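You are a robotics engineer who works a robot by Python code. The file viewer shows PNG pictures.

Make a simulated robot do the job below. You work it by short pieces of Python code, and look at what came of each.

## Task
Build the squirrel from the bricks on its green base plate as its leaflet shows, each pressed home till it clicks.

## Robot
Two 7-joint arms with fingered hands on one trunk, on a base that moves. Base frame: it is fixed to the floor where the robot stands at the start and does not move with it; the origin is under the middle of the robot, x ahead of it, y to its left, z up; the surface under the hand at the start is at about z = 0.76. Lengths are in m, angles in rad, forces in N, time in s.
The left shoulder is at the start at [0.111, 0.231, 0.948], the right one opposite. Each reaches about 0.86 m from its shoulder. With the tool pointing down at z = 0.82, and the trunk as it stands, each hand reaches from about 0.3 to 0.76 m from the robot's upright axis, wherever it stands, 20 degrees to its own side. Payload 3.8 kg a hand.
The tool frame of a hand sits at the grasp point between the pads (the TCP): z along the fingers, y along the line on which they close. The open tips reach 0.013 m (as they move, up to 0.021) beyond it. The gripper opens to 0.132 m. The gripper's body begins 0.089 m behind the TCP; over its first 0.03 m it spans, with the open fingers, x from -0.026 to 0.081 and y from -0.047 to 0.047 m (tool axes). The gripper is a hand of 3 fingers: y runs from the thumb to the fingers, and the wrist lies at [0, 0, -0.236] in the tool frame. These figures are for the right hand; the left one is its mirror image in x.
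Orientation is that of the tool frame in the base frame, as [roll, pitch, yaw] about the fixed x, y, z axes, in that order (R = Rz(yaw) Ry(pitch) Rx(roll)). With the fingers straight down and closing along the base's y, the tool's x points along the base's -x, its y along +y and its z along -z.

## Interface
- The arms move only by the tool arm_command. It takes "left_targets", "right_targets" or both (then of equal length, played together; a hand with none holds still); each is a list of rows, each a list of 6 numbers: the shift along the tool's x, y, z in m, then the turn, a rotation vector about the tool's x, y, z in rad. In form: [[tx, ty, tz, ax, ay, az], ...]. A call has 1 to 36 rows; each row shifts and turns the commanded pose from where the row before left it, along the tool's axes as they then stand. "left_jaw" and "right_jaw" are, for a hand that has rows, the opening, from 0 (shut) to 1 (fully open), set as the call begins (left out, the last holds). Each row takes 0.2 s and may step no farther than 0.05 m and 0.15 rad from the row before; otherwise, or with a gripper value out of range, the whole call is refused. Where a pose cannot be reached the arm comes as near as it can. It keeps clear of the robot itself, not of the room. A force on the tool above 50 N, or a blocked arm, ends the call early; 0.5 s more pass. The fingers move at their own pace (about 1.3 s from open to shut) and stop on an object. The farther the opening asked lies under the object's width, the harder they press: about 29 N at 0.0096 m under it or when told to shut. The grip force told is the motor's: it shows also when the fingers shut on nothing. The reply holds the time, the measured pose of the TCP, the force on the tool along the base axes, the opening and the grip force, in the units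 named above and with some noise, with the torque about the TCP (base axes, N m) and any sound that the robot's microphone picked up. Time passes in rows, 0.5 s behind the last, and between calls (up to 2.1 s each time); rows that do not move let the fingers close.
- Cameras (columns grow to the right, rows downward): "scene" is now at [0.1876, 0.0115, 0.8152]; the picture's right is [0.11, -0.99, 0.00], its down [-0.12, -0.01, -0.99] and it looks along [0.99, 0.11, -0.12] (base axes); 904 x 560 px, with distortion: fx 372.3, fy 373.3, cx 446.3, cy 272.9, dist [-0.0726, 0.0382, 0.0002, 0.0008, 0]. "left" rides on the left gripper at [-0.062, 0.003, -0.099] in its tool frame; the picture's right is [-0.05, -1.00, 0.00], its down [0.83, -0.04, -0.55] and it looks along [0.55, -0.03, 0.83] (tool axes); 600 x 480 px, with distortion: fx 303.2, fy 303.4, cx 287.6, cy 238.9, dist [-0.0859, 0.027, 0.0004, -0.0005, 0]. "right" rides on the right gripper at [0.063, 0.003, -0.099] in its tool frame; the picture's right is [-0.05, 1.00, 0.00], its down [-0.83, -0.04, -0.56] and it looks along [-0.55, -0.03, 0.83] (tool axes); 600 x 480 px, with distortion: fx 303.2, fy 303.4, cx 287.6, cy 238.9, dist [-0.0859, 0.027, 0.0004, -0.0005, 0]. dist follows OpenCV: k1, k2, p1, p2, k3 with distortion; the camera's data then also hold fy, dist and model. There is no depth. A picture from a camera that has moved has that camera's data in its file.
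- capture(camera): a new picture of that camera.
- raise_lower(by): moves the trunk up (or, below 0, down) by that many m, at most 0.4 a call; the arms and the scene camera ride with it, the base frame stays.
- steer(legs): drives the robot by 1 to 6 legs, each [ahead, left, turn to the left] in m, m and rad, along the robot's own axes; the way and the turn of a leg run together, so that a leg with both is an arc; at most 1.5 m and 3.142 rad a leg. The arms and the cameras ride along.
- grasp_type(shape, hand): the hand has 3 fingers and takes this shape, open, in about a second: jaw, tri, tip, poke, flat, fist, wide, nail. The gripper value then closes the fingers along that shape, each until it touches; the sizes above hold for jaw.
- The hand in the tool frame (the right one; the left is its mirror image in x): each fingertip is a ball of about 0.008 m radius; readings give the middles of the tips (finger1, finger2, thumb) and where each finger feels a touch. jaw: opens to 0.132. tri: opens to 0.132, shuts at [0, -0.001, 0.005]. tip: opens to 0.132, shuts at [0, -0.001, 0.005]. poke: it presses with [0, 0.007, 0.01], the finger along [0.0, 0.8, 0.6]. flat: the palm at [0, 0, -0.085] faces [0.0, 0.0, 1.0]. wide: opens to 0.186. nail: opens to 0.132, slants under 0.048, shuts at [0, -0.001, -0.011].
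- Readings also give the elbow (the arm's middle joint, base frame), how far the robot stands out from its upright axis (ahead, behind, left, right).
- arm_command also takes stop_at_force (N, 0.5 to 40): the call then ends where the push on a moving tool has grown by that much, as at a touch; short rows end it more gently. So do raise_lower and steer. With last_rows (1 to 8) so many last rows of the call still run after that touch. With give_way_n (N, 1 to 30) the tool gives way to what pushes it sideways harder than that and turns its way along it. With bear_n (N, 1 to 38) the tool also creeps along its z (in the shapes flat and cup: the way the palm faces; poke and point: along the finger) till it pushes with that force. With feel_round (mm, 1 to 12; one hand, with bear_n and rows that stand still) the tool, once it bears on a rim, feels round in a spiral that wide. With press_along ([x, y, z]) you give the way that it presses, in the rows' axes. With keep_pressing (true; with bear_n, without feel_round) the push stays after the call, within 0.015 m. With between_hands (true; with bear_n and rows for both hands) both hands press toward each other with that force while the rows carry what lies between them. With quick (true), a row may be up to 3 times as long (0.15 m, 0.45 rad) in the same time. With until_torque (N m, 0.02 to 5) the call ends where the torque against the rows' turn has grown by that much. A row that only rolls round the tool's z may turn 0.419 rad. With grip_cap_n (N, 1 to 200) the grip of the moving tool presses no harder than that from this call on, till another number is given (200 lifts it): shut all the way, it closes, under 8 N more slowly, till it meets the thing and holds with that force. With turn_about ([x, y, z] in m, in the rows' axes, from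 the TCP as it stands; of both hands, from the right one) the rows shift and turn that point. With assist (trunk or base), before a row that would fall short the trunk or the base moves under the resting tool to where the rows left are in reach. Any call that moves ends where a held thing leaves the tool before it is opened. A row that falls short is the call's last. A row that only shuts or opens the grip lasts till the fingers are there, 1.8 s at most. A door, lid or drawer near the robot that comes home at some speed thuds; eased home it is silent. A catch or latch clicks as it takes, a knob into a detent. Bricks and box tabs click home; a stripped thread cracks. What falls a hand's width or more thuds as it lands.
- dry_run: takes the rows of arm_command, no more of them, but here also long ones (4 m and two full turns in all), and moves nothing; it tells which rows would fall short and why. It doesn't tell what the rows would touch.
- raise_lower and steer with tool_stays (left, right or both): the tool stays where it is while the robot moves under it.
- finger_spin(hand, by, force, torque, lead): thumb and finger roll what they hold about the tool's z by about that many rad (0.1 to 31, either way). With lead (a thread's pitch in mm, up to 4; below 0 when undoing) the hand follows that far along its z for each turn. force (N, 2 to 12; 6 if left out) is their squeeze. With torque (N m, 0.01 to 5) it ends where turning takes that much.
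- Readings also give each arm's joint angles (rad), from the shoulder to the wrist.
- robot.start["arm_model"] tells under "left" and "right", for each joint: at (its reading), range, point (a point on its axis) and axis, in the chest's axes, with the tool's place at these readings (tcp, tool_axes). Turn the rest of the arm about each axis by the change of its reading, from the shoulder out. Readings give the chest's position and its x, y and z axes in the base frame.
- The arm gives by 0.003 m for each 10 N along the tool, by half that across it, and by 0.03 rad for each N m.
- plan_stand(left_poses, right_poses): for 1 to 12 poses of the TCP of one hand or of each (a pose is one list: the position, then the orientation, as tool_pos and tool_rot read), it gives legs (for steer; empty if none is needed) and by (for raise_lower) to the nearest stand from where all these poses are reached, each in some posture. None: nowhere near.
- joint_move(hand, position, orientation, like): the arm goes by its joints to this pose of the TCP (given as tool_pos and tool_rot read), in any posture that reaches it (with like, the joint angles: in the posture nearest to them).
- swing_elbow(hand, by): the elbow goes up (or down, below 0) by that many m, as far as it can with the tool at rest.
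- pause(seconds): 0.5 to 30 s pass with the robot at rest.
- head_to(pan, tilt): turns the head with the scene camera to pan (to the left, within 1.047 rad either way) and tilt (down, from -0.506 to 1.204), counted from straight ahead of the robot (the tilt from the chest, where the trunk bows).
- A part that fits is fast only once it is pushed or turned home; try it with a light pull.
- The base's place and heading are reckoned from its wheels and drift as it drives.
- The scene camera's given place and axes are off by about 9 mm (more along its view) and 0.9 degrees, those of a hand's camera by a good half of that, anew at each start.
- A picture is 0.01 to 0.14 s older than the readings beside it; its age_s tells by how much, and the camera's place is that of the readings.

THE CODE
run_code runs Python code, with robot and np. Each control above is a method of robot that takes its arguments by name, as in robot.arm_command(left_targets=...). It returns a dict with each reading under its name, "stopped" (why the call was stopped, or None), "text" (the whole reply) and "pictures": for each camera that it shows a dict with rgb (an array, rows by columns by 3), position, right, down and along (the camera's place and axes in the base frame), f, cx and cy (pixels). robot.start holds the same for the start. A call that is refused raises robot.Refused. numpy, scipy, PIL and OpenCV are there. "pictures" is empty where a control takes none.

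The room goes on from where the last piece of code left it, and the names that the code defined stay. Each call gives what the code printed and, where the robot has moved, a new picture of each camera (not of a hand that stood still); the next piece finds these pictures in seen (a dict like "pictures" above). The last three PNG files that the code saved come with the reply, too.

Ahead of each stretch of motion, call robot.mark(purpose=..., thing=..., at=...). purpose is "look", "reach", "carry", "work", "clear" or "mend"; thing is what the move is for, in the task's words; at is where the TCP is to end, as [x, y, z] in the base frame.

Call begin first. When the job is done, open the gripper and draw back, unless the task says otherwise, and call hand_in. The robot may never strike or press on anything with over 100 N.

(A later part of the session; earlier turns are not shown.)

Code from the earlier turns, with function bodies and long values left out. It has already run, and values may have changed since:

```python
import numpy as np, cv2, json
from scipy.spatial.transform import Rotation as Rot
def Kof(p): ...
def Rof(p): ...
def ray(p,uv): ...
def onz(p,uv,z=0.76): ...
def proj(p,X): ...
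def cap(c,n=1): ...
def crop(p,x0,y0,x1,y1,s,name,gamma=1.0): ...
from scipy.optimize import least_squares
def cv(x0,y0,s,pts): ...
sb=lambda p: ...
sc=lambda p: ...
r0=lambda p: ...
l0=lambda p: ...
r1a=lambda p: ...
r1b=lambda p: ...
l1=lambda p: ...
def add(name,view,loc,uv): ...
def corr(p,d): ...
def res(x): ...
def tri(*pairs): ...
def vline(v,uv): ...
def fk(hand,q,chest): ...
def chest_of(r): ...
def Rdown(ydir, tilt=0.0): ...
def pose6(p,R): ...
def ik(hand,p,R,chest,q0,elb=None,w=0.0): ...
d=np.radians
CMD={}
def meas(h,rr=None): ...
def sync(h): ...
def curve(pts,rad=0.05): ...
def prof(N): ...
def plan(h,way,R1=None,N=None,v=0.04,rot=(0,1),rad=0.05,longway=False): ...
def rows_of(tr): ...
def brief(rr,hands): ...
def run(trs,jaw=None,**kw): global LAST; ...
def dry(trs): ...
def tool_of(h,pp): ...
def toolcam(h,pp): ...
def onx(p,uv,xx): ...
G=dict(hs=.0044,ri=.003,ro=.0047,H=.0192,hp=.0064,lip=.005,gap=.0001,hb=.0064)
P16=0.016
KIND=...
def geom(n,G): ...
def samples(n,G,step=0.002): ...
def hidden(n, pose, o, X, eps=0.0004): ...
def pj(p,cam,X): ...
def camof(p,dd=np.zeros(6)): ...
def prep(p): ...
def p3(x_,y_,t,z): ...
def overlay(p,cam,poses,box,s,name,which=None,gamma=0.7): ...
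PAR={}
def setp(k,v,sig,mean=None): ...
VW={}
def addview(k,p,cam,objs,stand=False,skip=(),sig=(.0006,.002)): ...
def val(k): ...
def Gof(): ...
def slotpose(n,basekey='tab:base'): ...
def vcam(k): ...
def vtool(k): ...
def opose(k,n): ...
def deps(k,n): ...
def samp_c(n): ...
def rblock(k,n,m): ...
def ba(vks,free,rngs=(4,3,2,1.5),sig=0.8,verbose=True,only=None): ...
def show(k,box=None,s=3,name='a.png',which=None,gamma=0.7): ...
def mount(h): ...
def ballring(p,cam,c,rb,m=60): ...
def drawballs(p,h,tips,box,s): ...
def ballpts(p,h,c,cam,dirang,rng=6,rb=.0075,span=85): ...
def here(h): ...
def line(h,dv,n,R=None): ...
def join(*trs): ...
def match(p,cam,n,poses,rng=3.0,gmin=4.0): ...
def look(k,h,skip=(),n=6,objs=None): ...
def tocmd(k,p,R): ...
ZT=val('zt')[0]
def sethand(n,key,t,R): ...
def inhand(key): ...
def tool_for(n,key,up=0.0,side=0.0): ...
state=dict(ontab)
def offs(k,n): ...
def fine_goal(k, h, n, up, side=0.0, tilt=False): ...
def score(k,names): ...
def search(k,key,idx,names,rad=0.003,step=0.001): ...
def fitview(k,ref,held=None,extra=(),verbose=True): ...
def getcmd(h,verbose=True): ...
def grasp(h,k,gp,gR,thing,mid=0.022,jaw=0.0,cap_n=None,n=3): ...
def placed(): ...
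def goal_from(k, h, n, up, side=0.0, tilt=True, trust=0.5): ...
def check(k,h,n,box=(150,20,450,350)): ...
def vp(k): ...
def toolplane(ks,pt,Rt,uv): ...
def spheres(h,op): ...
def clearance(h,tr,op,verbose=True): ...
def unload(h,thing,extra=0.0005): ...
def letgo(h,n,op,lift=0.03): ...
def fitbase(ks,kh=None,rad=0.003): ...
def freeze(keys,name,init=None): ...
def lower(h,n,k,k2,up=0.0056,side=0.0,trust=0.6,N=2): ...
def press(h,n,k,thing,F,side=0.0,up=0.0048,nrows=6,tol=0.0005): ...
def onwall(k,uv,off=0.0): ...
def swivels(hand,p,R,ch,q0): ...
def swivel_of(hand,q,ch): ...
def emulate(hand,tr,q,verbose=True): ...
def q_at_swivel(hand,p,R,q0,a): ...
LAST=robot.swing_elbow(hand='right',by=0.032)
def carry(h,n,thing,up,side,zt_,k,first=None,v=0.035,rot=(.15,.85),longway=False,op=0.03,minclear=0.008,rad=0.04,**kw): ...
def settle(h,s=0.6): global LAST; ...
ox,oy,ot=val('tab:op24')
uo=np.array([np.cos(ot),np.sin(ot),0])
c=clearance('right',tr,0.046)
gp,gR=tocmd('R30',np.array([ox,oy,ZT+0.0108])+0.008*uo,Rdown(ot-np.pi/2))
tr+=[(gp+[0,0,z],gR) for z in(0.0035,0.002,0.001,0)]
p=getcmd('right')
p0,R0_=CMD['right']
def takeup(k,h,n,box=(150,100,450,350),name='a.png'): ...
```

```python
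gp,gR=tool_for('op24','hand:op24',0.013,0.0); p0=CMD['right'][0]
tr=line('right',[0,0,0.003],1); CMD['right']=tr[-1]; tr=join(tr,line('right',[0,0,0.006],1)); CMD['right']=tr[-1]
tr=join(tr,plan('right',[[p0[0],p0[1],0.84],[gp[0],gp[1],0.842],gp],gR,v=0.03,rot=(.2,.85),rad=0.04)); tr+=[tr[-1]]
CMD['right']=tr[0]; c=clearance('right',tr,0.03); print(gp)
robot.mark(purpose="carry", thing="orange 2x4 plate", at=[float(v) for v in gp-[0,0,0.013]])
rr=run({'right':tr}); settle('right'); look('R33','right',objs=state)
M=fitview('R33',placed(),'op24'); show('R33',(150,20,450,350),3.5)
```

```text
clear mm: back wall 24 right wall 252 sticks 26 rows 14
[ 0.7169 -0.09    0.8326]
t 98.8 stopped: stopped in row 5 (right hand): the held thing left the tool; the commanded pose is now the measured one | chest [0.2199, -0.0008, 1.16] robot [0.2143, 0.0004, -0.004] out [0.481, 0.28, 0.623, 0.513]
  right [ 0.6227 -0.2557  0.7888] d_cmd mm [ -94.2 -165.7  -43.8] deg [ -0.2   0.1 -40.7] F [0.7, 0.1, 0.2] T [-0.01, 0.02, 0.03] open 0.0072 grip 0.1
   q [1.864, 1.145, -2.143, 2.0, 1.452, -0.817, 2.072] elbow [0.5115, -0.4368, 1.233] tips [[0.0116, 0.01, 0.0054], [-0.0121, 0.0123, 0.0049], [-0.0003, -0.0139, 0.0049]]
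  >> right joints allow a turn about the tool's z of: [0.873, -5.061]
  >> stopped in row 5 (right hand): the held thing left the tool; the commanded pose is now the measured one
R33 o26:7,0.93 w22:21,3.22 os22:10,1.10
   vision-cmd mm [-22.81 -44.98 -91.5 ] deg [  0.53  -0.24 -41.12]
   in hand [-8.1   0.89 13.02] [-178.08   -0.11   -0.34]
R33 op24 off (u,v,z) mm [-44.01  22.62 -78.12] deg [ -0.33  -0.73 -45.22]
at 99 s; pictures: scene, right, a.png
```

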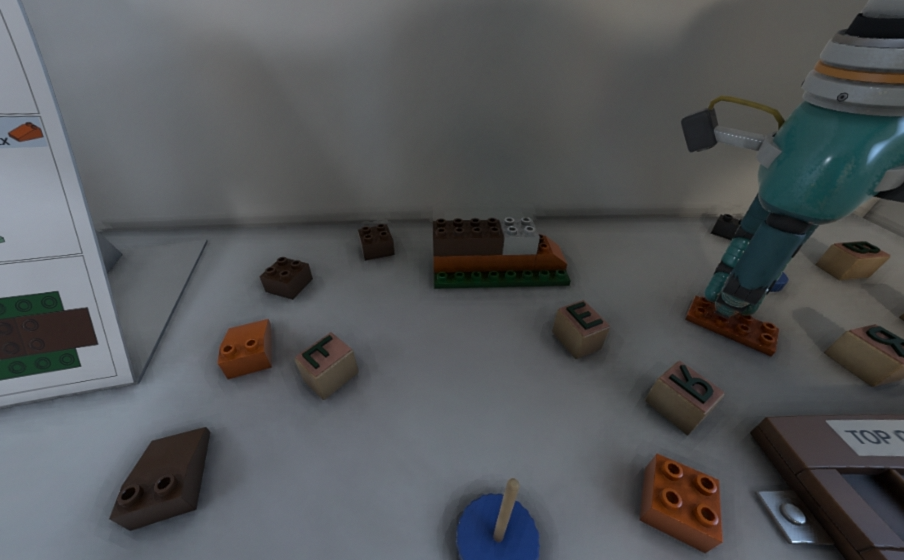

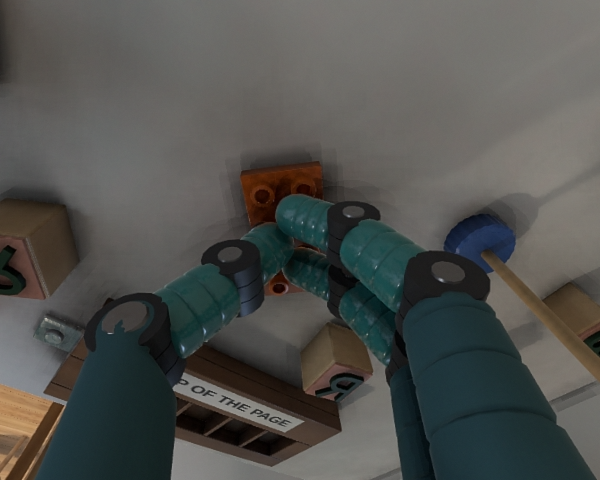

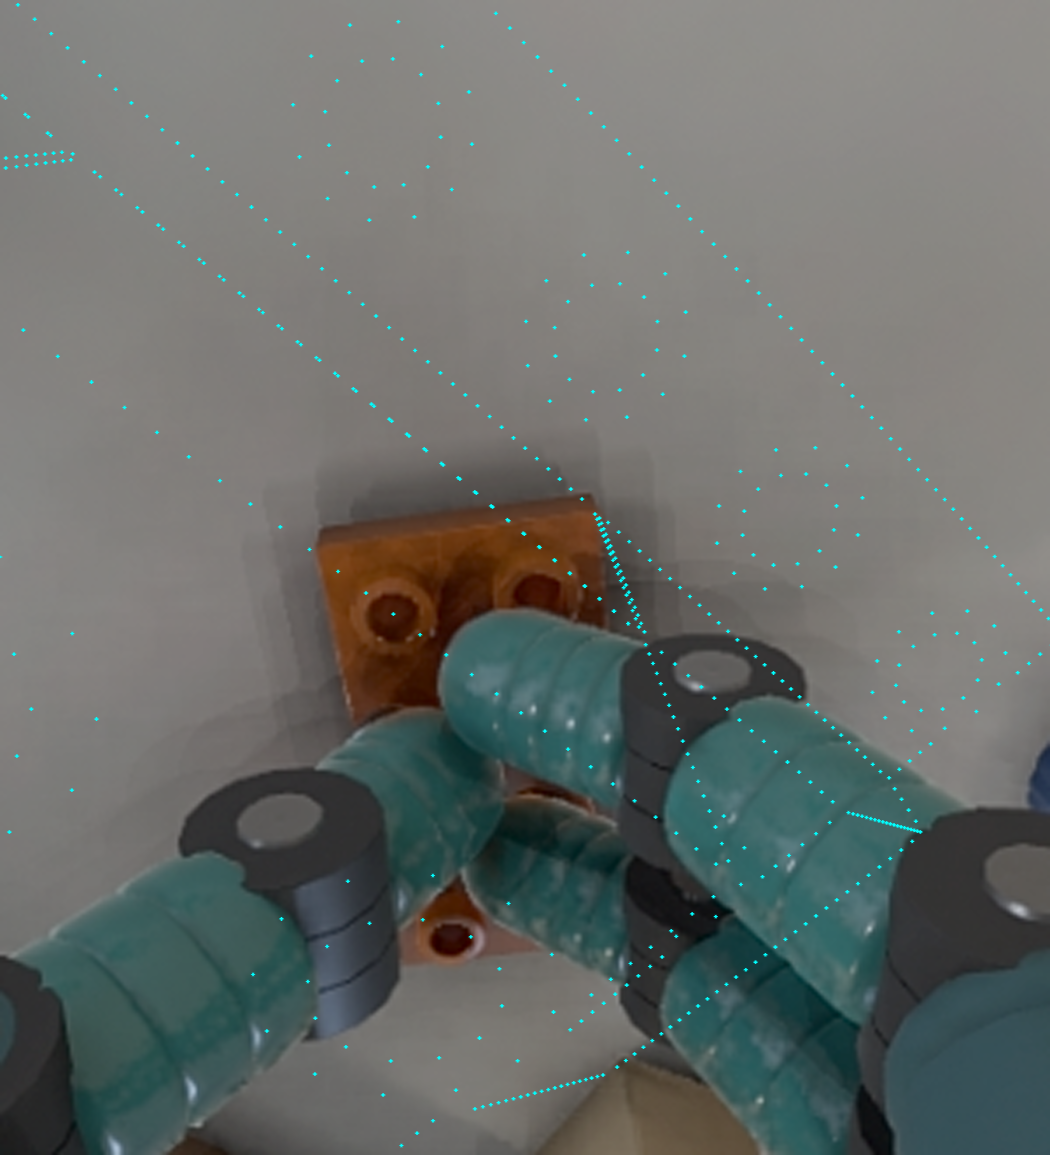

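```python
_run=run
def run(trs,jaw=None,**kw):
    rr=_run(trs,jaw,**kw)
    if rr['stopped']:
        for h in trs:
            CMD[h]=meas(h); CMD[h]=(getcmd(h,False),CMD[h][1])
    return rr
state['op24']='tab:op24'
CMD['right']=meas('right'); CMD['right']=(getcmd('right'),CMD['right'][1])
p0=CMD['right'][0]; gR=Rdown(ot-np.pi/2)
tr=plan('right',[p0+[0,0,0.022]+0.02*uo],gR,N=2)
c=clearance('right',[tr[-1],tr[-1]],0.132)
robot.mark(purpose="mend", thing="orange 2x4 plate", at=[float(v) for v in tr[-1][0]])
if c.min()>0.012:
    rr=run({'right':tr})
    LAST=robot.grasp_type(shape='nail',hand='right'); brief(LAST,['right'])
    look('R34','right',objs=state); look('S34','scene',objs=state)
    ba(['S34'],['v:S34'],rngs=(3,2,1.5),only=['o22','os23','bs23','b22a','b22b'],verbose=False)
    pv,Rv=vtool('R34'); PAR['v:R34'][0][:3]=CMD['right'][0]-pv
    search('R34','tab:op24',(0,1),['op24'],0.005,0.001); M=ba(['R34'],['tab:op24'],rngs=(5,3,2,1.5),only=['op24']); show('R34',None,2)
```

```text
aim right [ 0.6223 -0.2558  0.7879] - tracked mm [0.4 1.2 0. ]
clear mm: back wall 87 right wall 248 sticks 19 rows 1
t 100.2 stopped: None | chest [0.2197, -0.0007, 1.16] robot [0.2143, 0.0004, -0.004] out [0.497, 0.28, 0.623, 0.51]
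  right [ 0.637  -0.2441  0.8112] d_cmd mm [-0.3 -1.5  1.3] deg [ 0.05 -0.11 -0.12] F [-0.1, -0.1, -0.6] T [0.01, -0.01, 0.0] open 0.0 grip 28.7
   q [1.895, 1.145, -2.096, 1.962, 1.587, -0.857, 1.967] elbow [0.5098, -0.4328, 1.2426] tips [[0.0116, -0.0001, 0.0031], [-0.0118, 0.0002, 0.0028], [0.0002, -0.0006, 0.0012]]
  >> right joints allow a turn about the tool's z of: [1.047, -4.887]
t 101.1 stopped: None | chest [0.2197, -0.0008, 1.16] robot [0.2143, 0.0004, -0.004] out [0.497, 0.28, 0.623, 0.51]
  right [ 0.6371 -0.244   0.8111] d_cmd mm [-0.2 -1.4  1.2] deg [ 0.05 -0.11 -0.12] F [-0.4, 0.5, 0.4] T [0.02, 0.01, 0.01] open 0.1321 grip 0.0
   q [1.895, 1.145, -2.096, 1.962, 1.585, -0.855, 1.967] elbow [0.5098, -0.4328, 1.2426] tips [[0.0116, 0.0694, 0.0062], [-0.0122, 0.0683, 0.0081], [-0.0001, -0.0704, 0.007]]
R34/op24:289,0.25
tab:op24 [ 617.3 -262.   782.6] +- [0.  0.  2.2]
at 101 s; pictures: scene, right, a.png
```

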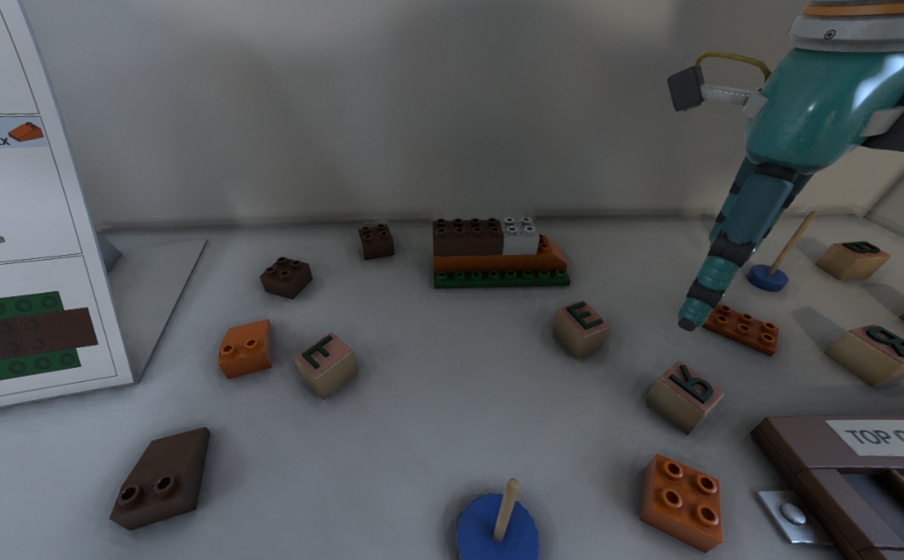

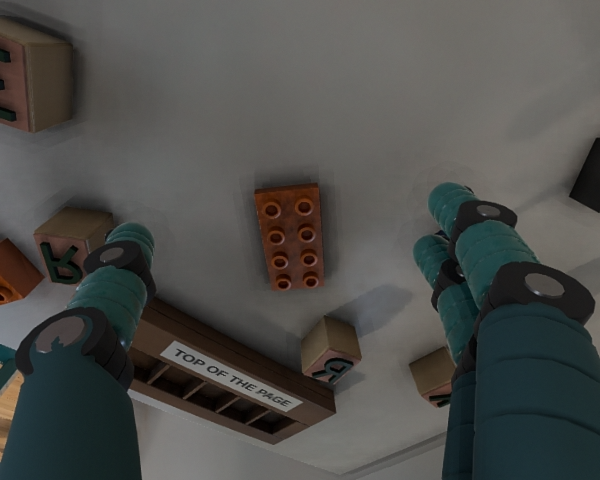

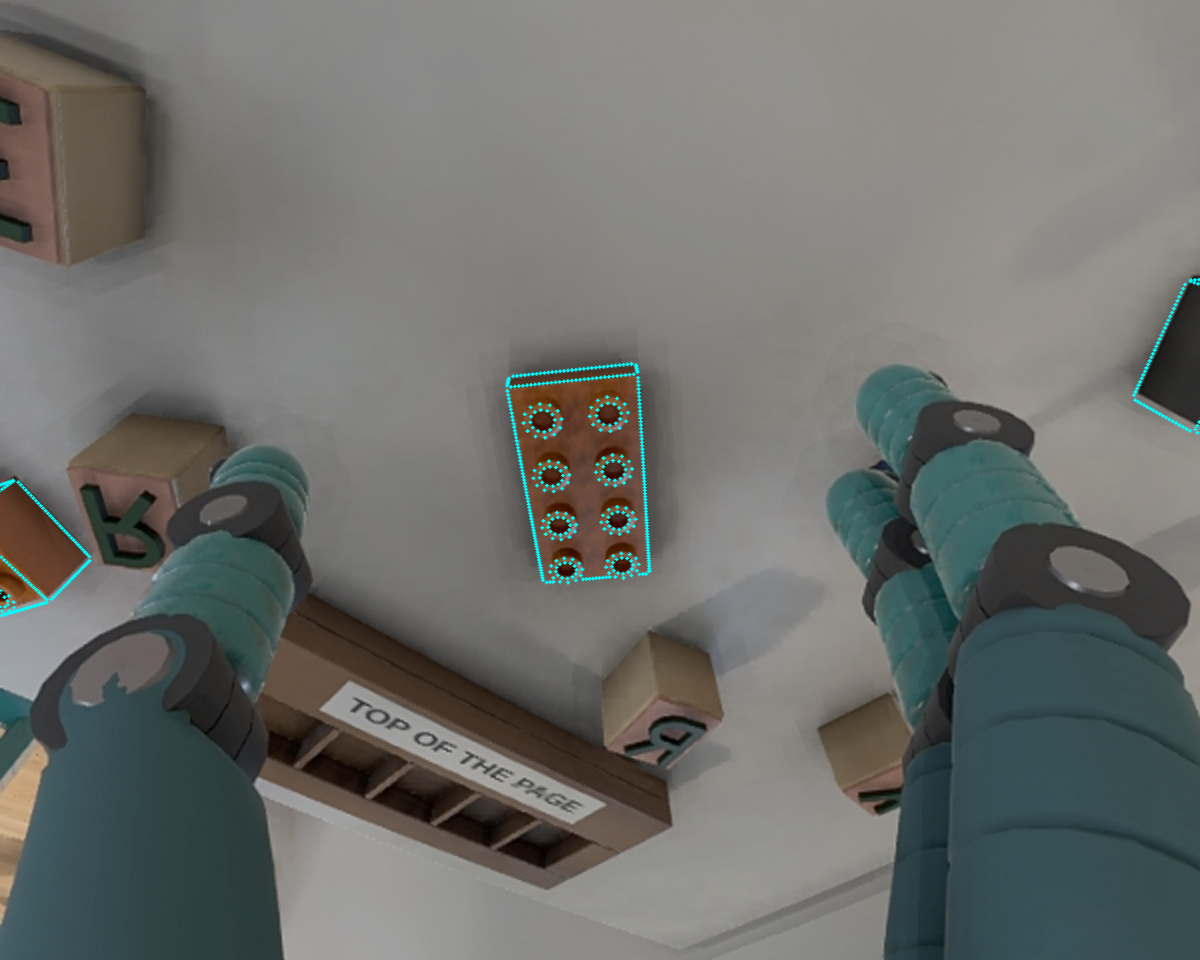

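```python
ox,oy,ot=val('tab:op24'); uo=np.array([np.cos(ot),np.sin(ot),0]); gR=Rdown(ot-np.pi/2); gp=np.array([ox,oy,0.795])+0.008*uo
robot.mark(purpose="mend", thing="orange 2x4 plate", at=[float(gp[0]),float(gp[1]),0.77])
tr=join(line('right',[0,0,0],1),plan('right',[gp],gR,N=3)); tr+=[tr[-1]]
rr=run({'right':tr},jaw={'right':0.042})
look('R35','right',objs=state); M=fitview('R35',['op24']); show('R35',(50,100,550,400),3)
look('S35','scene',objs=state); crop(VW['S35']['p'],640,130,904,380,5,'b.png',0.6)
```

```text
t 104.1 stopped: None | chest [0.2197, -0.0008, 1.16] robot [0.2143, 0.0004, -0.004] out [0.481, 0.28, 0.623, 0.519]
  right [ 0.6231 -0.256   0.795 ] d_cmd mm [0.1 0.4 0. ] deg [ 0.06 -0.27  0.14] F [0.1, -0.4, 0.1] T [-0.01, -0.03, 0.02] open 0.04 grip 0.1
   q [1.861, 1.169, -2.121, 1.99, 1.515, -0.822, 1.932] elbow [0.5082, -0.4425, 1.2324] tips [[0.0121, 0.0285, -0.0111], [-0.0122, 0.0282, -0.011], [-0.0006, -0.0303, -0.0115]]
  >> right joints allow a turn about the tool's z of: [1.047, -4.887]
R35 op24:288,0.20
   vision-cmd mm [ 1.62  2.01 -0.84] deg [ 0.04 -0.31  0.02]
at 104 s; pictures: scene, right, a.png, b.png
```

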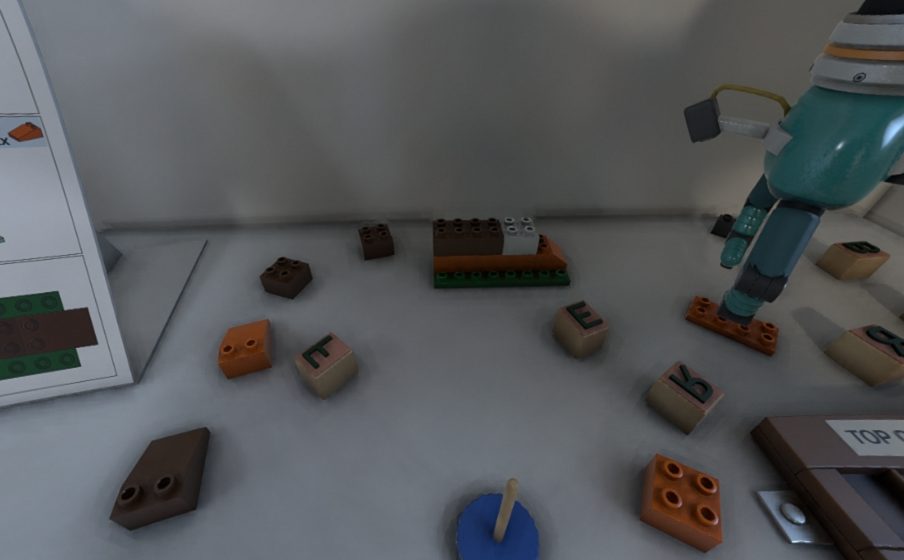

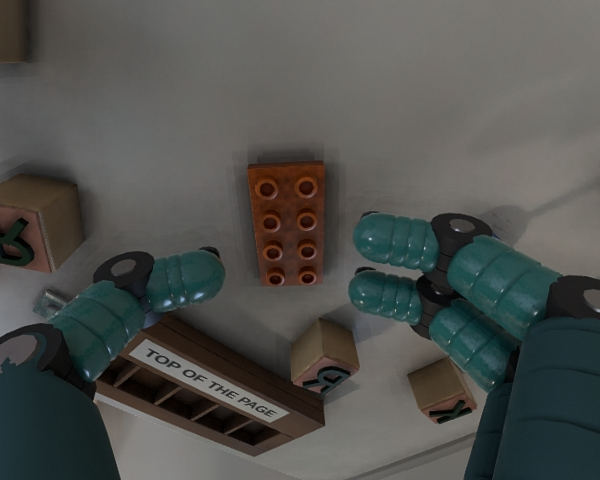

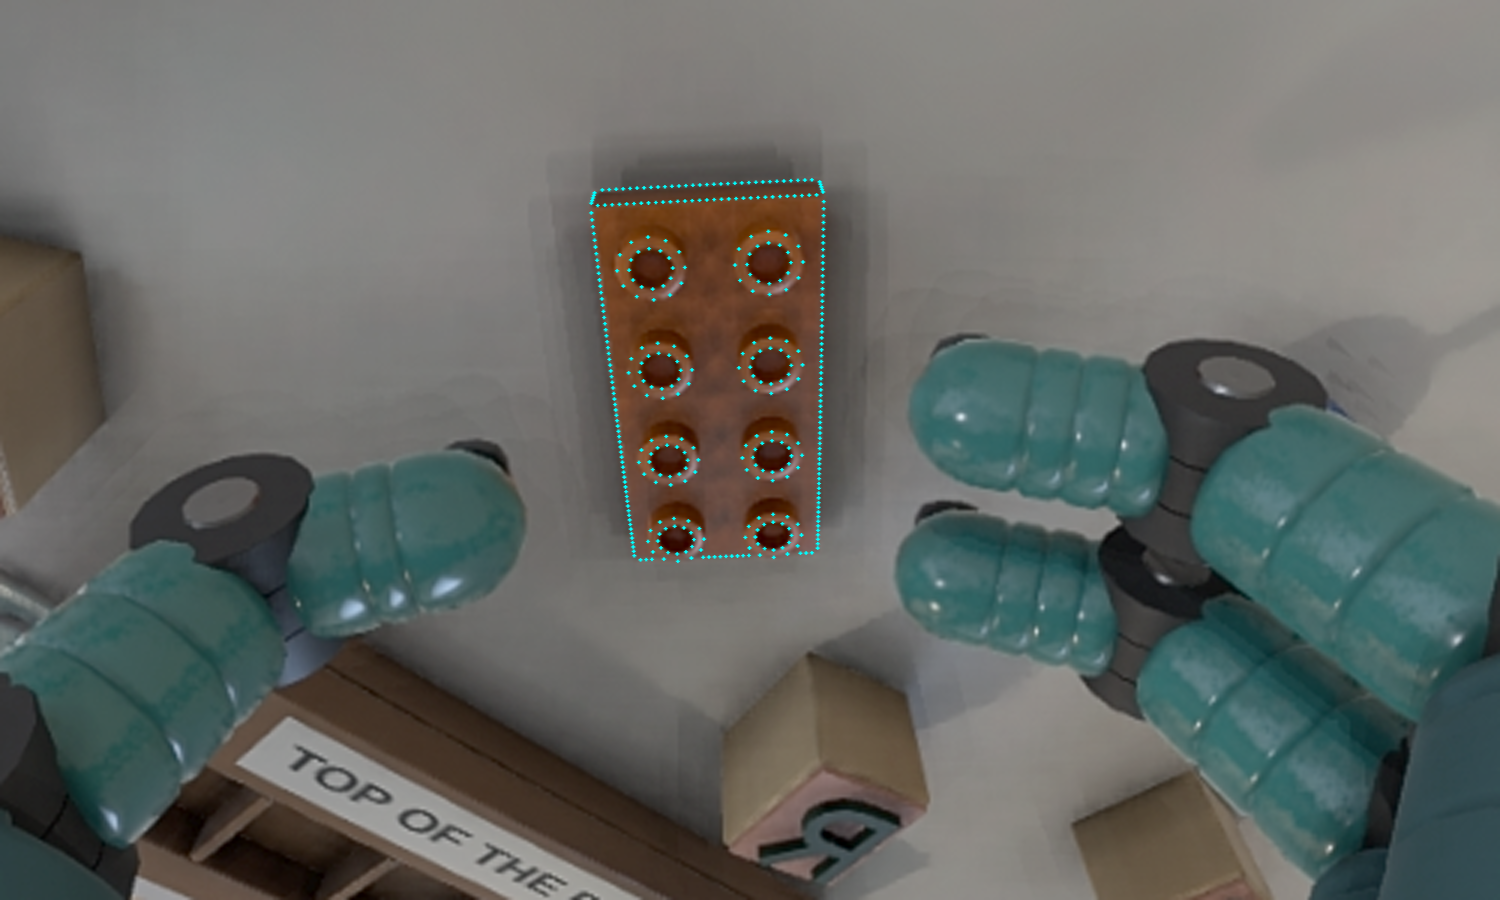

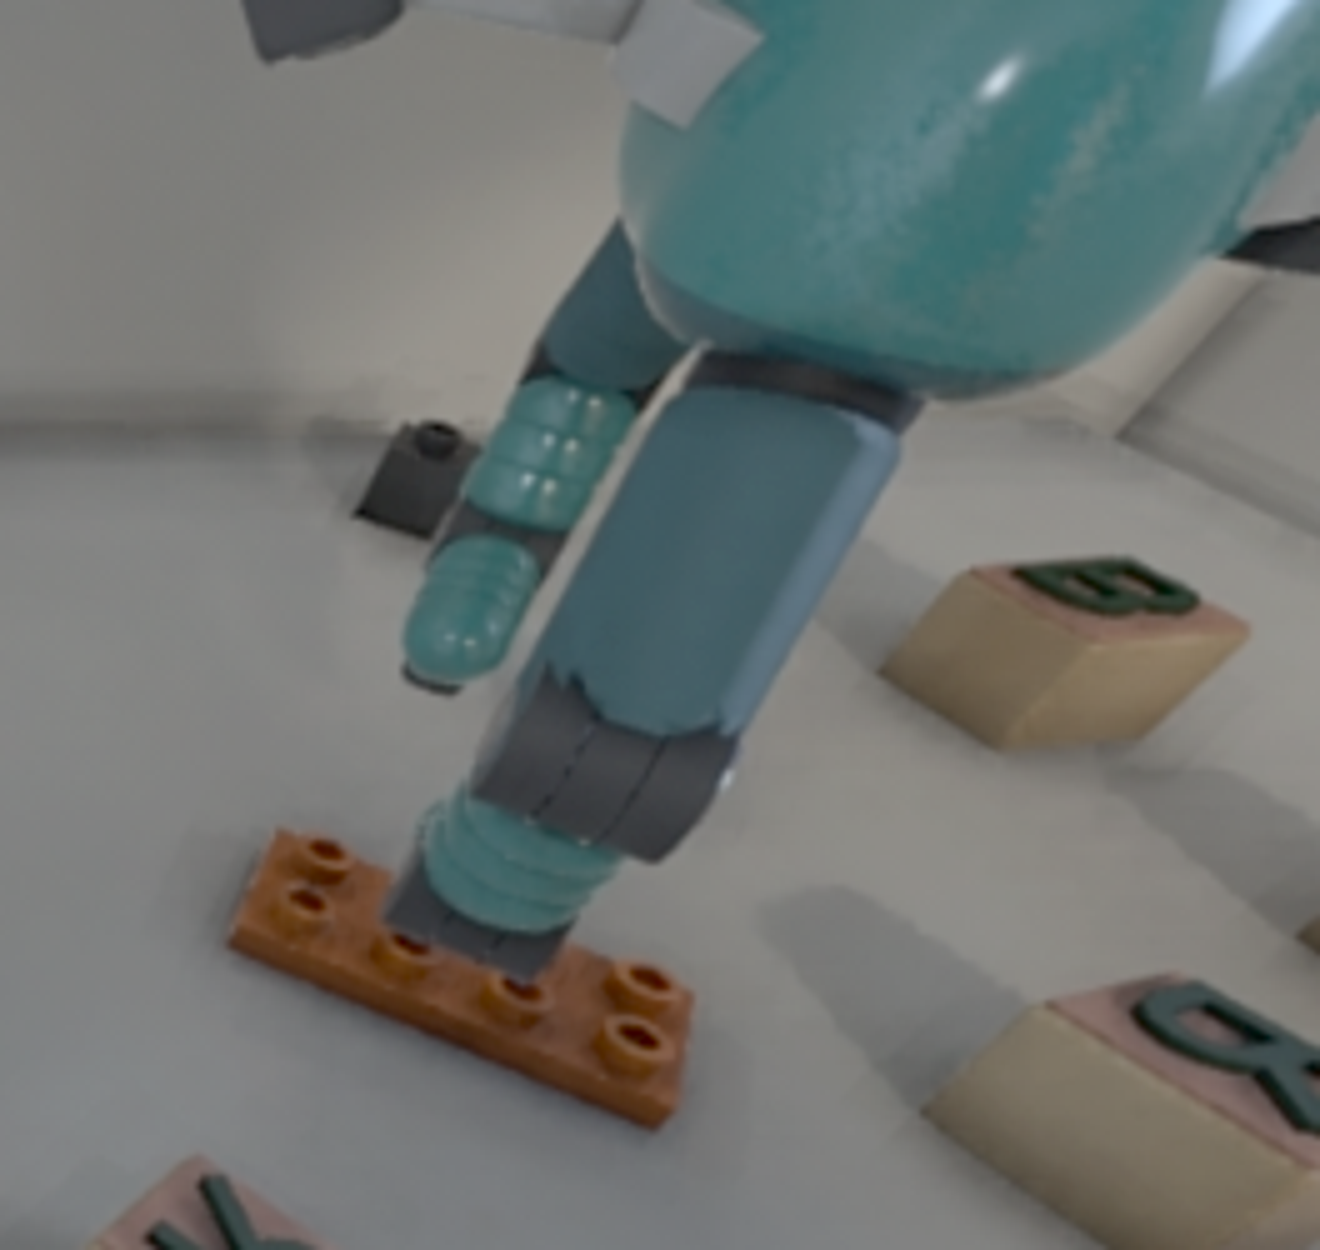

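```python
gR0=Rdown(ot-np.pi/2)
gp,gR=tocmd('R35',np.array([ox,oy,ZT+0.003])+0.008*uo+gR0@[0,0.0008,0],gR0)
tr=plan('right',[gp+[0,0,0.02],gp],gR,v=0.008,rot=(0,.5),rad=.01)
rr=run({'right':tr},stop_at_force=4)
rr=run({'right':line('right',[0,0,0],5)},bear_n=3)
look('R36','right',objs=state); VW['R36']['cmd']=meas('right'); M=fitview('R36',['op24']); print('tcp above table',vtool('R36')[0][2]-ZT)
pv,Rv=vtool('R36'); t,R=opose('R36','op24'); print('plate in tool',Rv.T@(t-pv)); show('R36',(100,150,500,400),3.5)
```

```text
t 105.9 stopped: None | chest [0.221, -0.0, 1.1603] robot [0.2143, 0.0004, -0.004] out [0.48, 0.28, 0.622, 0.512]
  right [ 0.621  -0.2591  0.7659] d_cmd mm [-0.9 -0.2  0.8] deg [0.14 0.04 0.15] F [0.7, 0.7, -0.4] T [-0.01, -0.02, -0.03] open 0.04 grip 0.1
   q [1.813, 1.122, -2.149, 1.944, 1.485, -0.768, 1.944] elbow [0.5147, -0.4355, 1.2182] tips [[0.0121, 0.0285, -0.0111], [-0.0122, 0.0282, -0.011], [-0.0006, -0.0303, -0.0115]]
  >> right joints allow a turn about the tool's z of: [1.047, -4.887]
t 107.2 stopped: None | chest [0.221, -0.0, 1.1603] robot [0.2143, 0.0004, -0.004] out [0.48, 0.28, 0.623, 0.511]
  right [ 0.6212 -0.2582  0.7614] d_cmd mm [-0.7  0.7 -3.7] deg [ 0.22 -0.04  0.15] F [-0.9, -0.1, 0.4] T [-0.02, -0.03, 0.0] open 0.04 grip 0.0
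   q [1.801, 1.115, -2.149, 1.936, 1.475, -0.759, 1.951] elbow [0.5175, -0.436, 1.2133] tips [[0.0121, 0.0285, -0.0111], [-0.0122, 0.0282, -0.011], [-0.0006, -0.0303, -0.0115]]
  >> left_mean force: [-0.17, 0.2, 0.06]
  >> right_mean force: [-0.13, 0.06, -0.07]
  >> right joints allow a turn about the tool's z of: [1.047, -4.887]
R36 op24:281,0.28
   vision-cmd mm [ 1.52  1.63 -1.47] deg [-0.02 -0.08 -0.02]
tcp above table -0.0013715990419301827
plate in tool [-0.0077  0.     -0.0014]
at 107 s; pictures: scene, right, a.png
```

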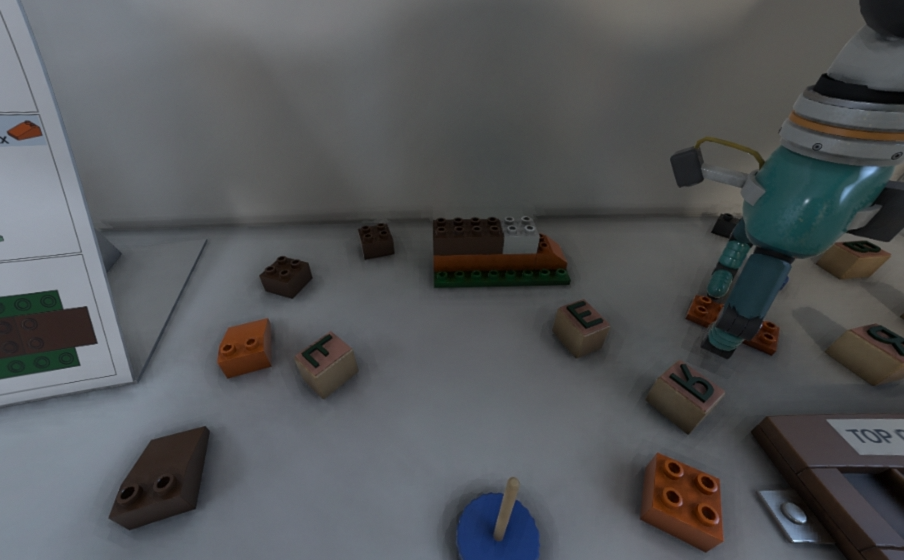

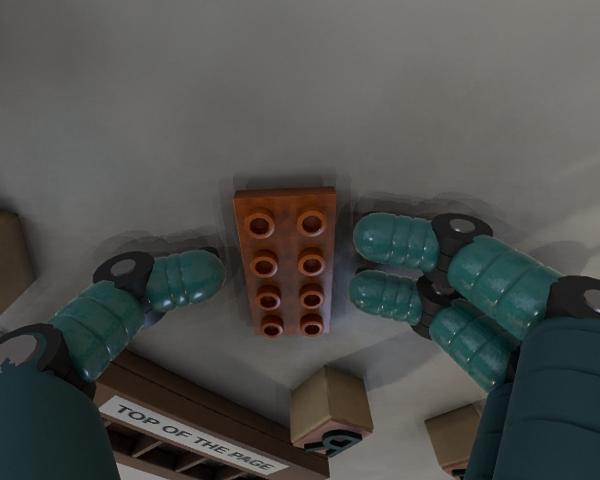

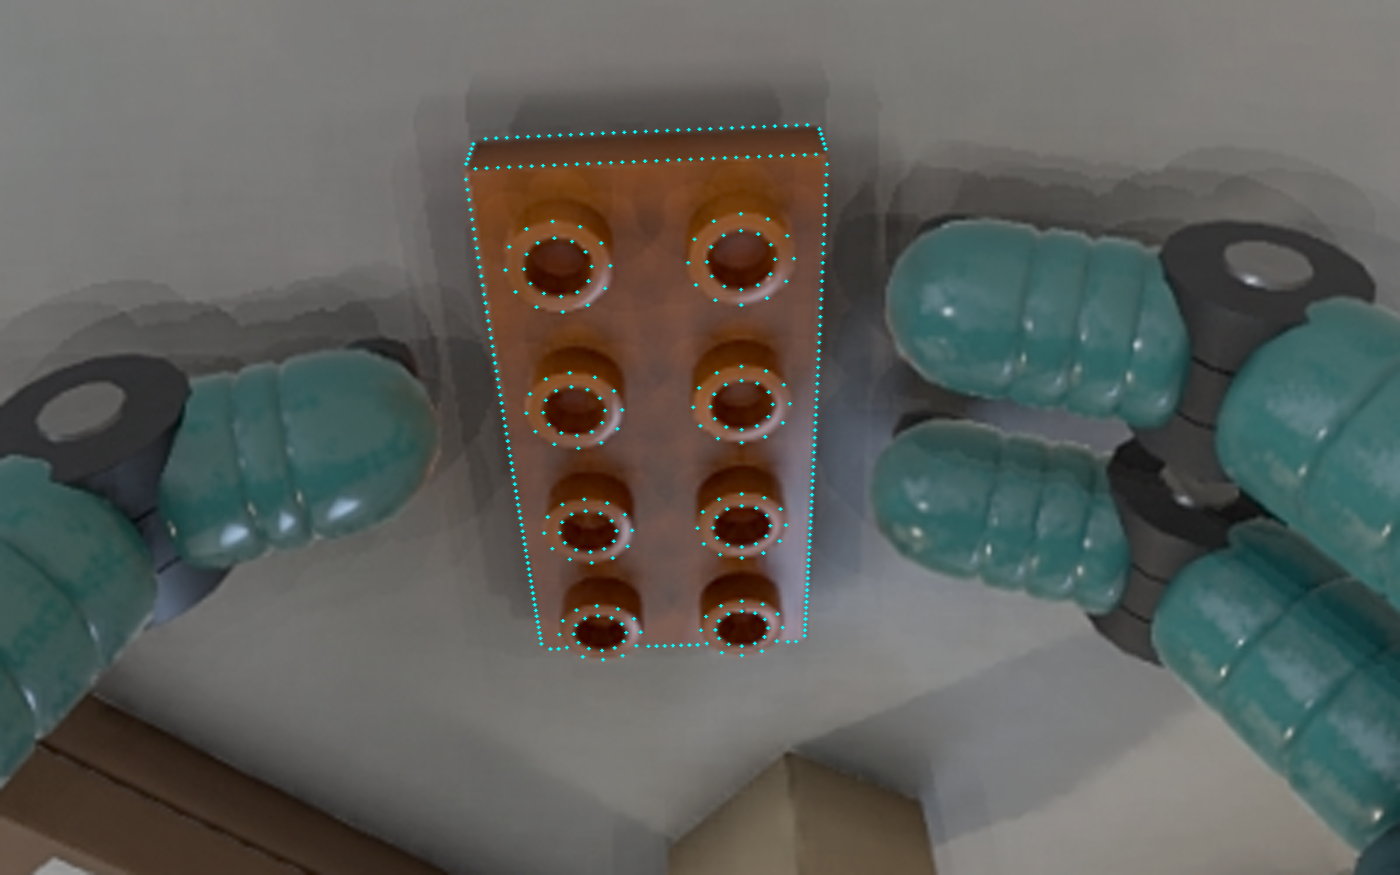

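```python
rr=run({'right':line('right',[0,0,0],6)},bear_n=3)
if rr['right_force'][2]>1.2 or 'right_touch' in rr:
    rr=run({'right':line('right',[0,0,0],6)},jaw={'right':0.0},bear_n=3,grip_cap_n=5)
    t,R=takeup('R37','right','op24',(120,130,480,380))
```

```text
t 108.6 stopped: None | chest [0.2207, 0.0001, 1.1604] robot [0.2143, 0.0004, -0.004] out [0.48, 0.28, 0.623, 0.51]
  right [ 0.6217 -0.2579  0.757 ] d_cmd mm [-0.2  1.  -8.1] deg [ 0.14 -0.12  0.15] F [-0.8, -0.3, 3.5] T [-0.1, -0.07, -0.05] open 0.0413 grip 0.1
   q [1.792, 1.11, -2.149, 1.929, 1.468, -0.756, 1.957] elbow [0.5183, -0.4323, 1.211] tips [[0.0121, 0.0285, -0.0111], [-0.0122, 0.0282, -0.011], [-0.0006, -0.0303, -0.0115]]
  >> left_mean force: [0.07, -0.04, 0.1]
  >> right_mean force: [-0.18, -0.22, 1.7]
  >> right_touch: [[0.0123, 0.0241, -0.0037], [-0.0113, 0.0245, -0.0034], -]
  >> right joints allow a turn about the tool's z of: [1.047, -4.887]
t 110.2 stopped: None | chest [0.2206, 0.0001, 1.1604] robot [0.2142, 0.0004, -0.004] out [0.48, 0.28, 0.623, 0.511]
  right [ 0.6212 -0.2577  0.7572] d_cmd mm [-0.7  1.2 -7.9] deg [ 0.22 -0.04  0.15] F [-0.4, -0.7, 4.0] T [-0.03, -0.01, 0.02] open 0.0268 grip 5.2
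   q [1.792, 1.11, -2.147, 1.929, 1.47, -0.756, 1.953] elbow [0.5174, -0.4315, 1.2131] tips [[0.0116, 0.0215, -0.0103], [-0.0115, 0.0207, -0.0105], [0.0001, -0.024, -0.0116]]
  >> left_mean force: [-0.08, -0.07, 0.15]
  >> right_mean force: [0.27, -0.27, 2.8]
  >> right_touch: [[0.0125, 0.0152, -0.0066], [-0.0112, 0.0149, -0.0077], [0.0001, -0.0168, -0.0091]]
  >> right joints allow a turn about the tool's z of: [1.047, -4.887]
   in hand [-8.13 -1.47 -4.36] [179.99  -0.17   0.19] [(258, np.float64(0.29))]
at 110 s; pictures: scene, right, a.png
```

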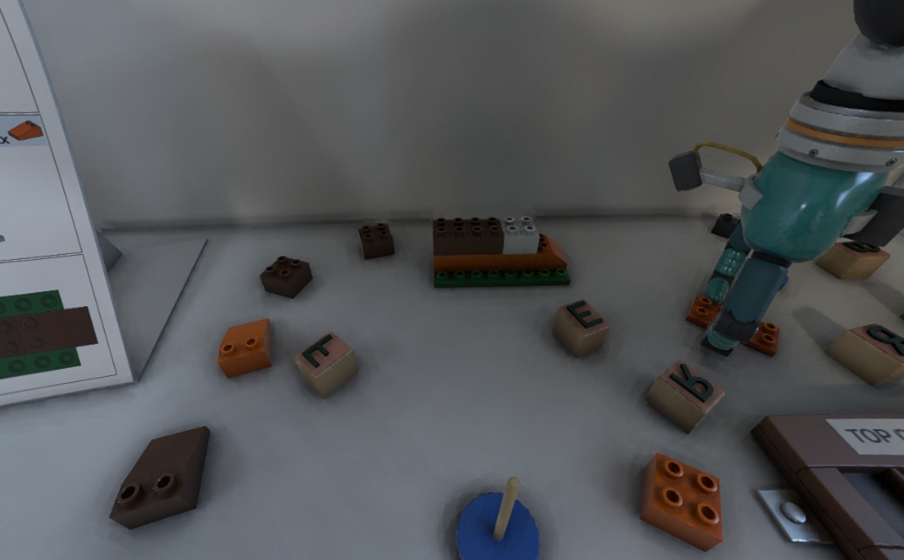

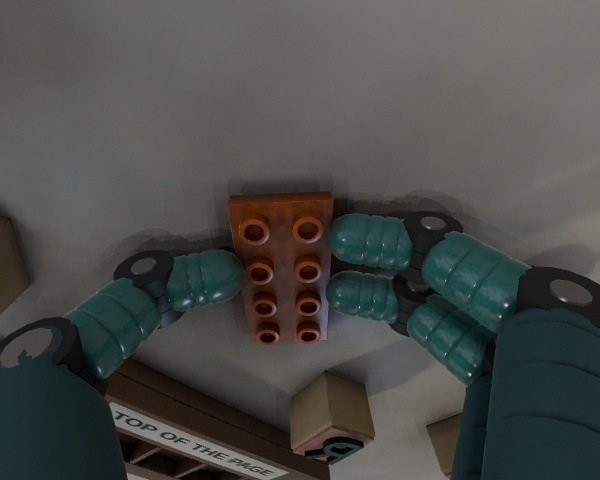

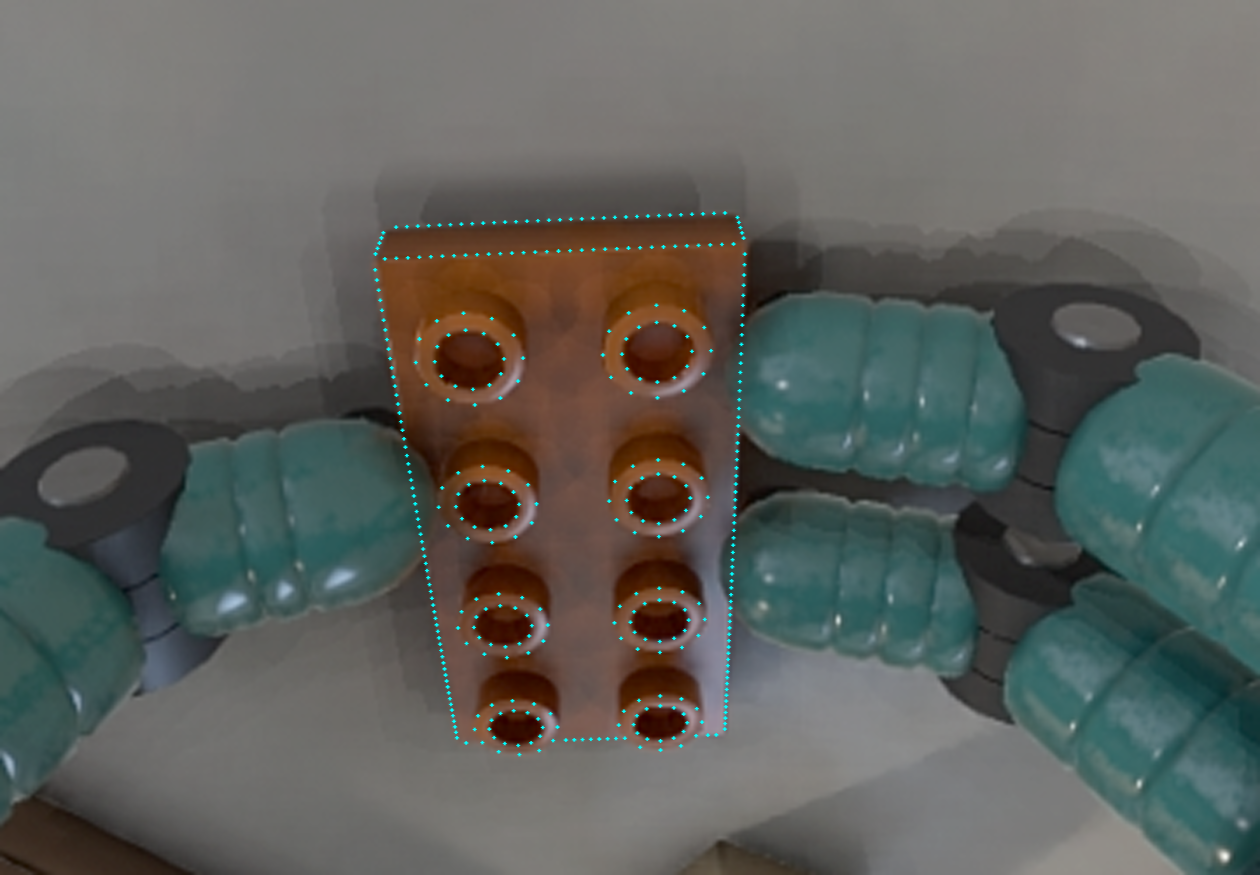

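```python
SHAPE={'left':'jaw','right':'nail'}; _sph=spheres
def spheres(h,op):
    S=_sph(h,op)
    if SHAPE[h]=='nail' and op<0.048:
        S[0:3,2]=-0.011; S[3:6,1]=np.sign(S[3:6,1])*(op/2+0.032); S[3:6,2]=-0.027; S[6:9,1]=np.sign(S[6:9,1])*(0.059+0.15*op); S[6:9,2]=-0.058
    return S
p=getcmd('right'); CMD['right']=(np.r_[CMD['right'][0][:2],p[2]],CMD['right'][1])
gp,gR=tool_for('op24','hand:op24',0.011,0.0); p0=CMD['right'][0]
tr=line('right',[0,0,0.004],1); CMD['right']=tr[-1]; tr=join(tr,line('right',[0,0,0.008],1)); CMD['right']=tr[-1]
tr=join(tr,plan('right',[[p0[0],p0[1],0.822],[gp[0],gp[1],0.826],gp],gR,v=0.025,rot=(.25,.85),rad=0.035)); tr+=[tr[-1]]
CMD['right']=tr[0]; c=clearance('right',tr,0.03); print(gp)
robot.mark(purpose="carry", thing="orange 2x4 plate", at=[float(v) for v in gp-[0,0,0.011]])
if c.min()>0.006:
    rr=run({'right':tr})
    if not rr['stopped']:
        settle('right'); look('R38','right',objs=state)
        M=fitview('R38',placed(),'op24'); show('R38',(150,20,450,380),3.2)
```

```text
aim right [ 0.6213 -0.258   0.7558] - tracked mm [-0.6  0.9 -9.4]
clear mm: back wall 12 right wall 240 sticks 9 rows 16
[ 0.7164 -0.0907  0.8128]
t 113.6 stopped: None | chest [0.2213, -0.0001, 1.1598] robot [0.2143, 0.0004, -0.004] out [0.573, 0.28, 0.622, 0.381]
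  right [ 0.7154 -0.091   0.812 ] d_cmd mm [-1.  -0.3 -0.8] deg [-0.12 -0.04 -0.23] F [-0.2, 0.3, -0.9] T [0.0, -0.03, 0.0] open 0.0249 grip 4.9
   q [1.866, 0.693, -1.897, 1.518, 1.773, -1.002, 1.185] elbow [0.5815, -0.3049, 1.2046] tips [[0.012, 0.0202, -0.0111], [-0.0115, 0.0195, -0.0116], [0.0001, -0.0232, -0.0121]]
  >> right_touch: [[0.0114, 0.0137, -0.0084], [-0.0117, 0.0145, -0.0089], [-0.0012, -0.0168, -0.0027]]
  >> right joints allow a turn about the tool's z of: [2.269, -4.189]
R38 op24:71,0.43 b24:206,0.32 base:254,0.37
   vision-cmd mm [-2.31  1.54 -1.05] deg [-0.13 -0.2  -0.3 ]
   in hand [-8.14 -1.9  -4.76] [-179.31   -0.21    0.82]
R38 op24 off (u,v,z) mm [ 1.39  2.9  10.36] deg [ 0.5   0.15 -0.93]
at 114 s; pictures: scene, right, a.png
```

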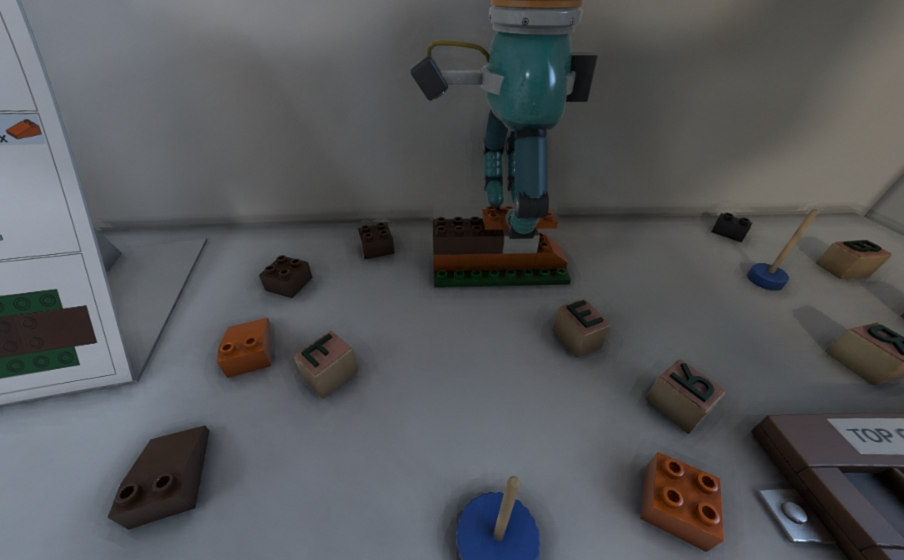

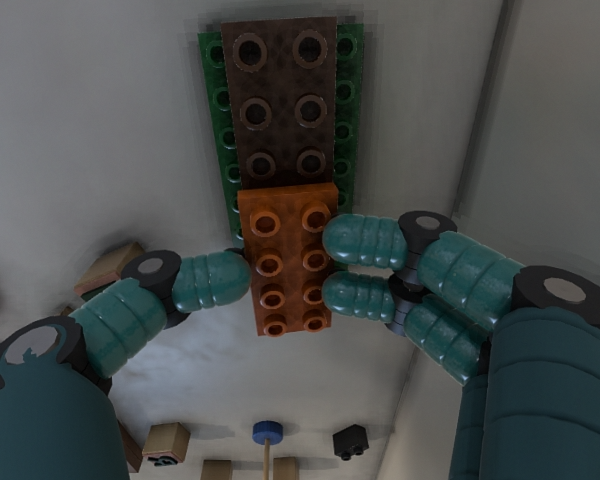

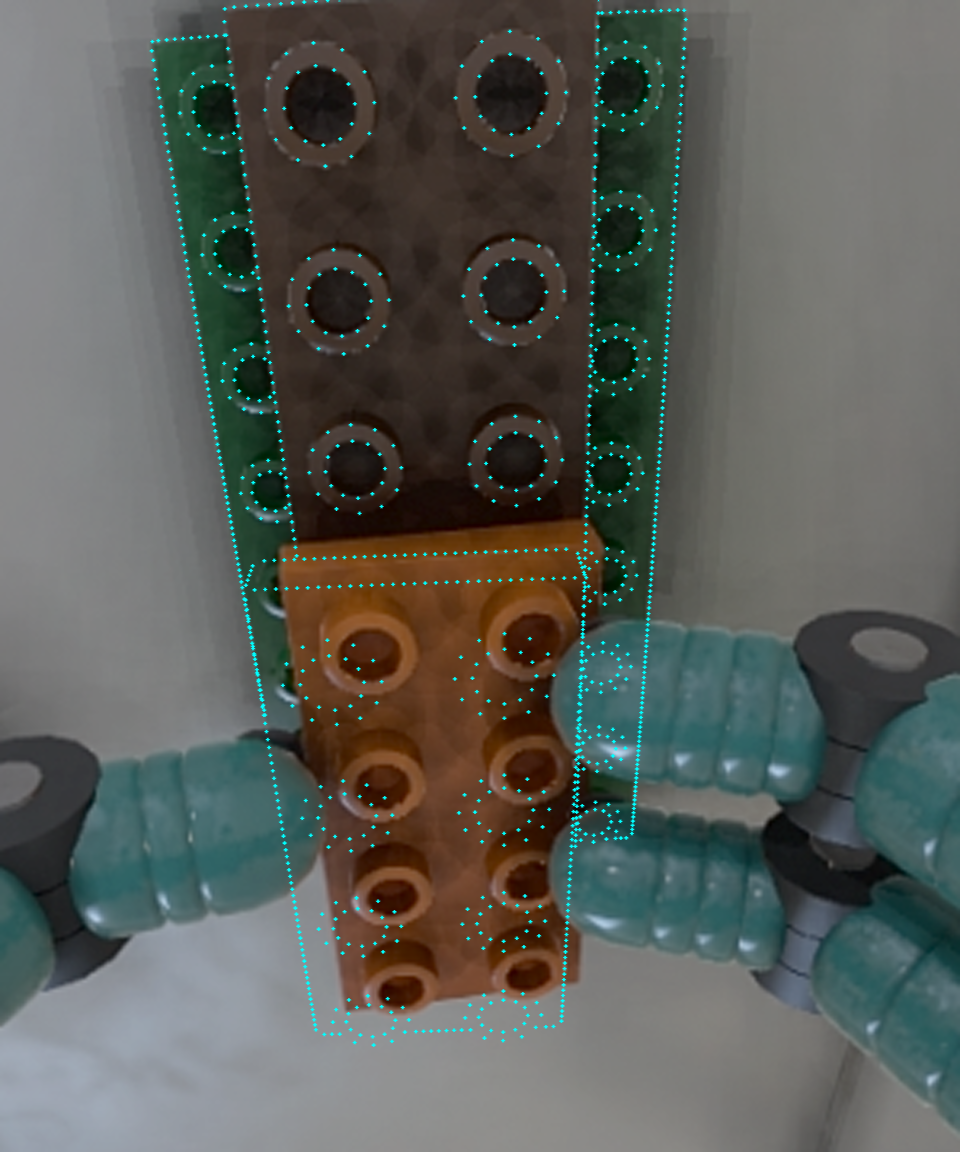

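```python
def pnp_hand(k,n,loc,uv):
    key=VW[k]['objs'][n]; H_=G[KIND[n][3]]+G['hs']; X=np.array([[a*P16,b*P16,H_] for a,b in loc])
    def f(e):
        PAR[key][0][:]=e; t,R=opose(k,n); return (pj(VW[k]['p'],vcam(k),X@R.T+t)-np.array(uv)).ravel()
    s=least_squares(f,val(key).copy(),x_scale=[1e-3]*3+[.05]*3); f(s.x); PAR[key][1][:]=s.x; print('pnp rms',np.std(s.fun).round(2))
pnp_hand('R38','op24',[(1.5,.5),(.5,.5),(-.5,.5),(-1.5,.5),(1.5,-.5),(.5,-.5),(-1.5,-.5)],cv(150,20,3.2,[(368,650),(382,787),(392,896),(401,988),(532,636),(528,767),(524,971)]))
M=fitview('R38',placed(),'op24'); show('R38',(150,20,450,380),3.2)
t,R=opose('R38','op24'); setp('free:tmp',np.r_[t,Rot.from_matrix(R).as_rotvec()],[.002]*3+[.03]*3)
look('S38','scene',objs=dict(state,op24='free:tmp')); ba(['S38'],['v:S38'],rngs=(3,2,1.5),only=placed()+['o22','os23','bs23'],verbose=False); show('S38',(420,170,590,300),8,'b.png')
```

```text
pnp rms 0.43
R38 op24:240,0.25 b24:205,0.32 base:275,0.38
   vision-cmd mm [-2.3   1.54 -1.06] deg [-0.13 -0.2  -0.29]
   in hand [-8.29  0.33  0.69] [-173.28   -0.92    0.24]
R38 op24 off (u,v,z) mm [1.24 0.64 4.9 ] deg [ 6.53  0.84 -0.39]
at 114 s; pictures: a.png, b.png
```

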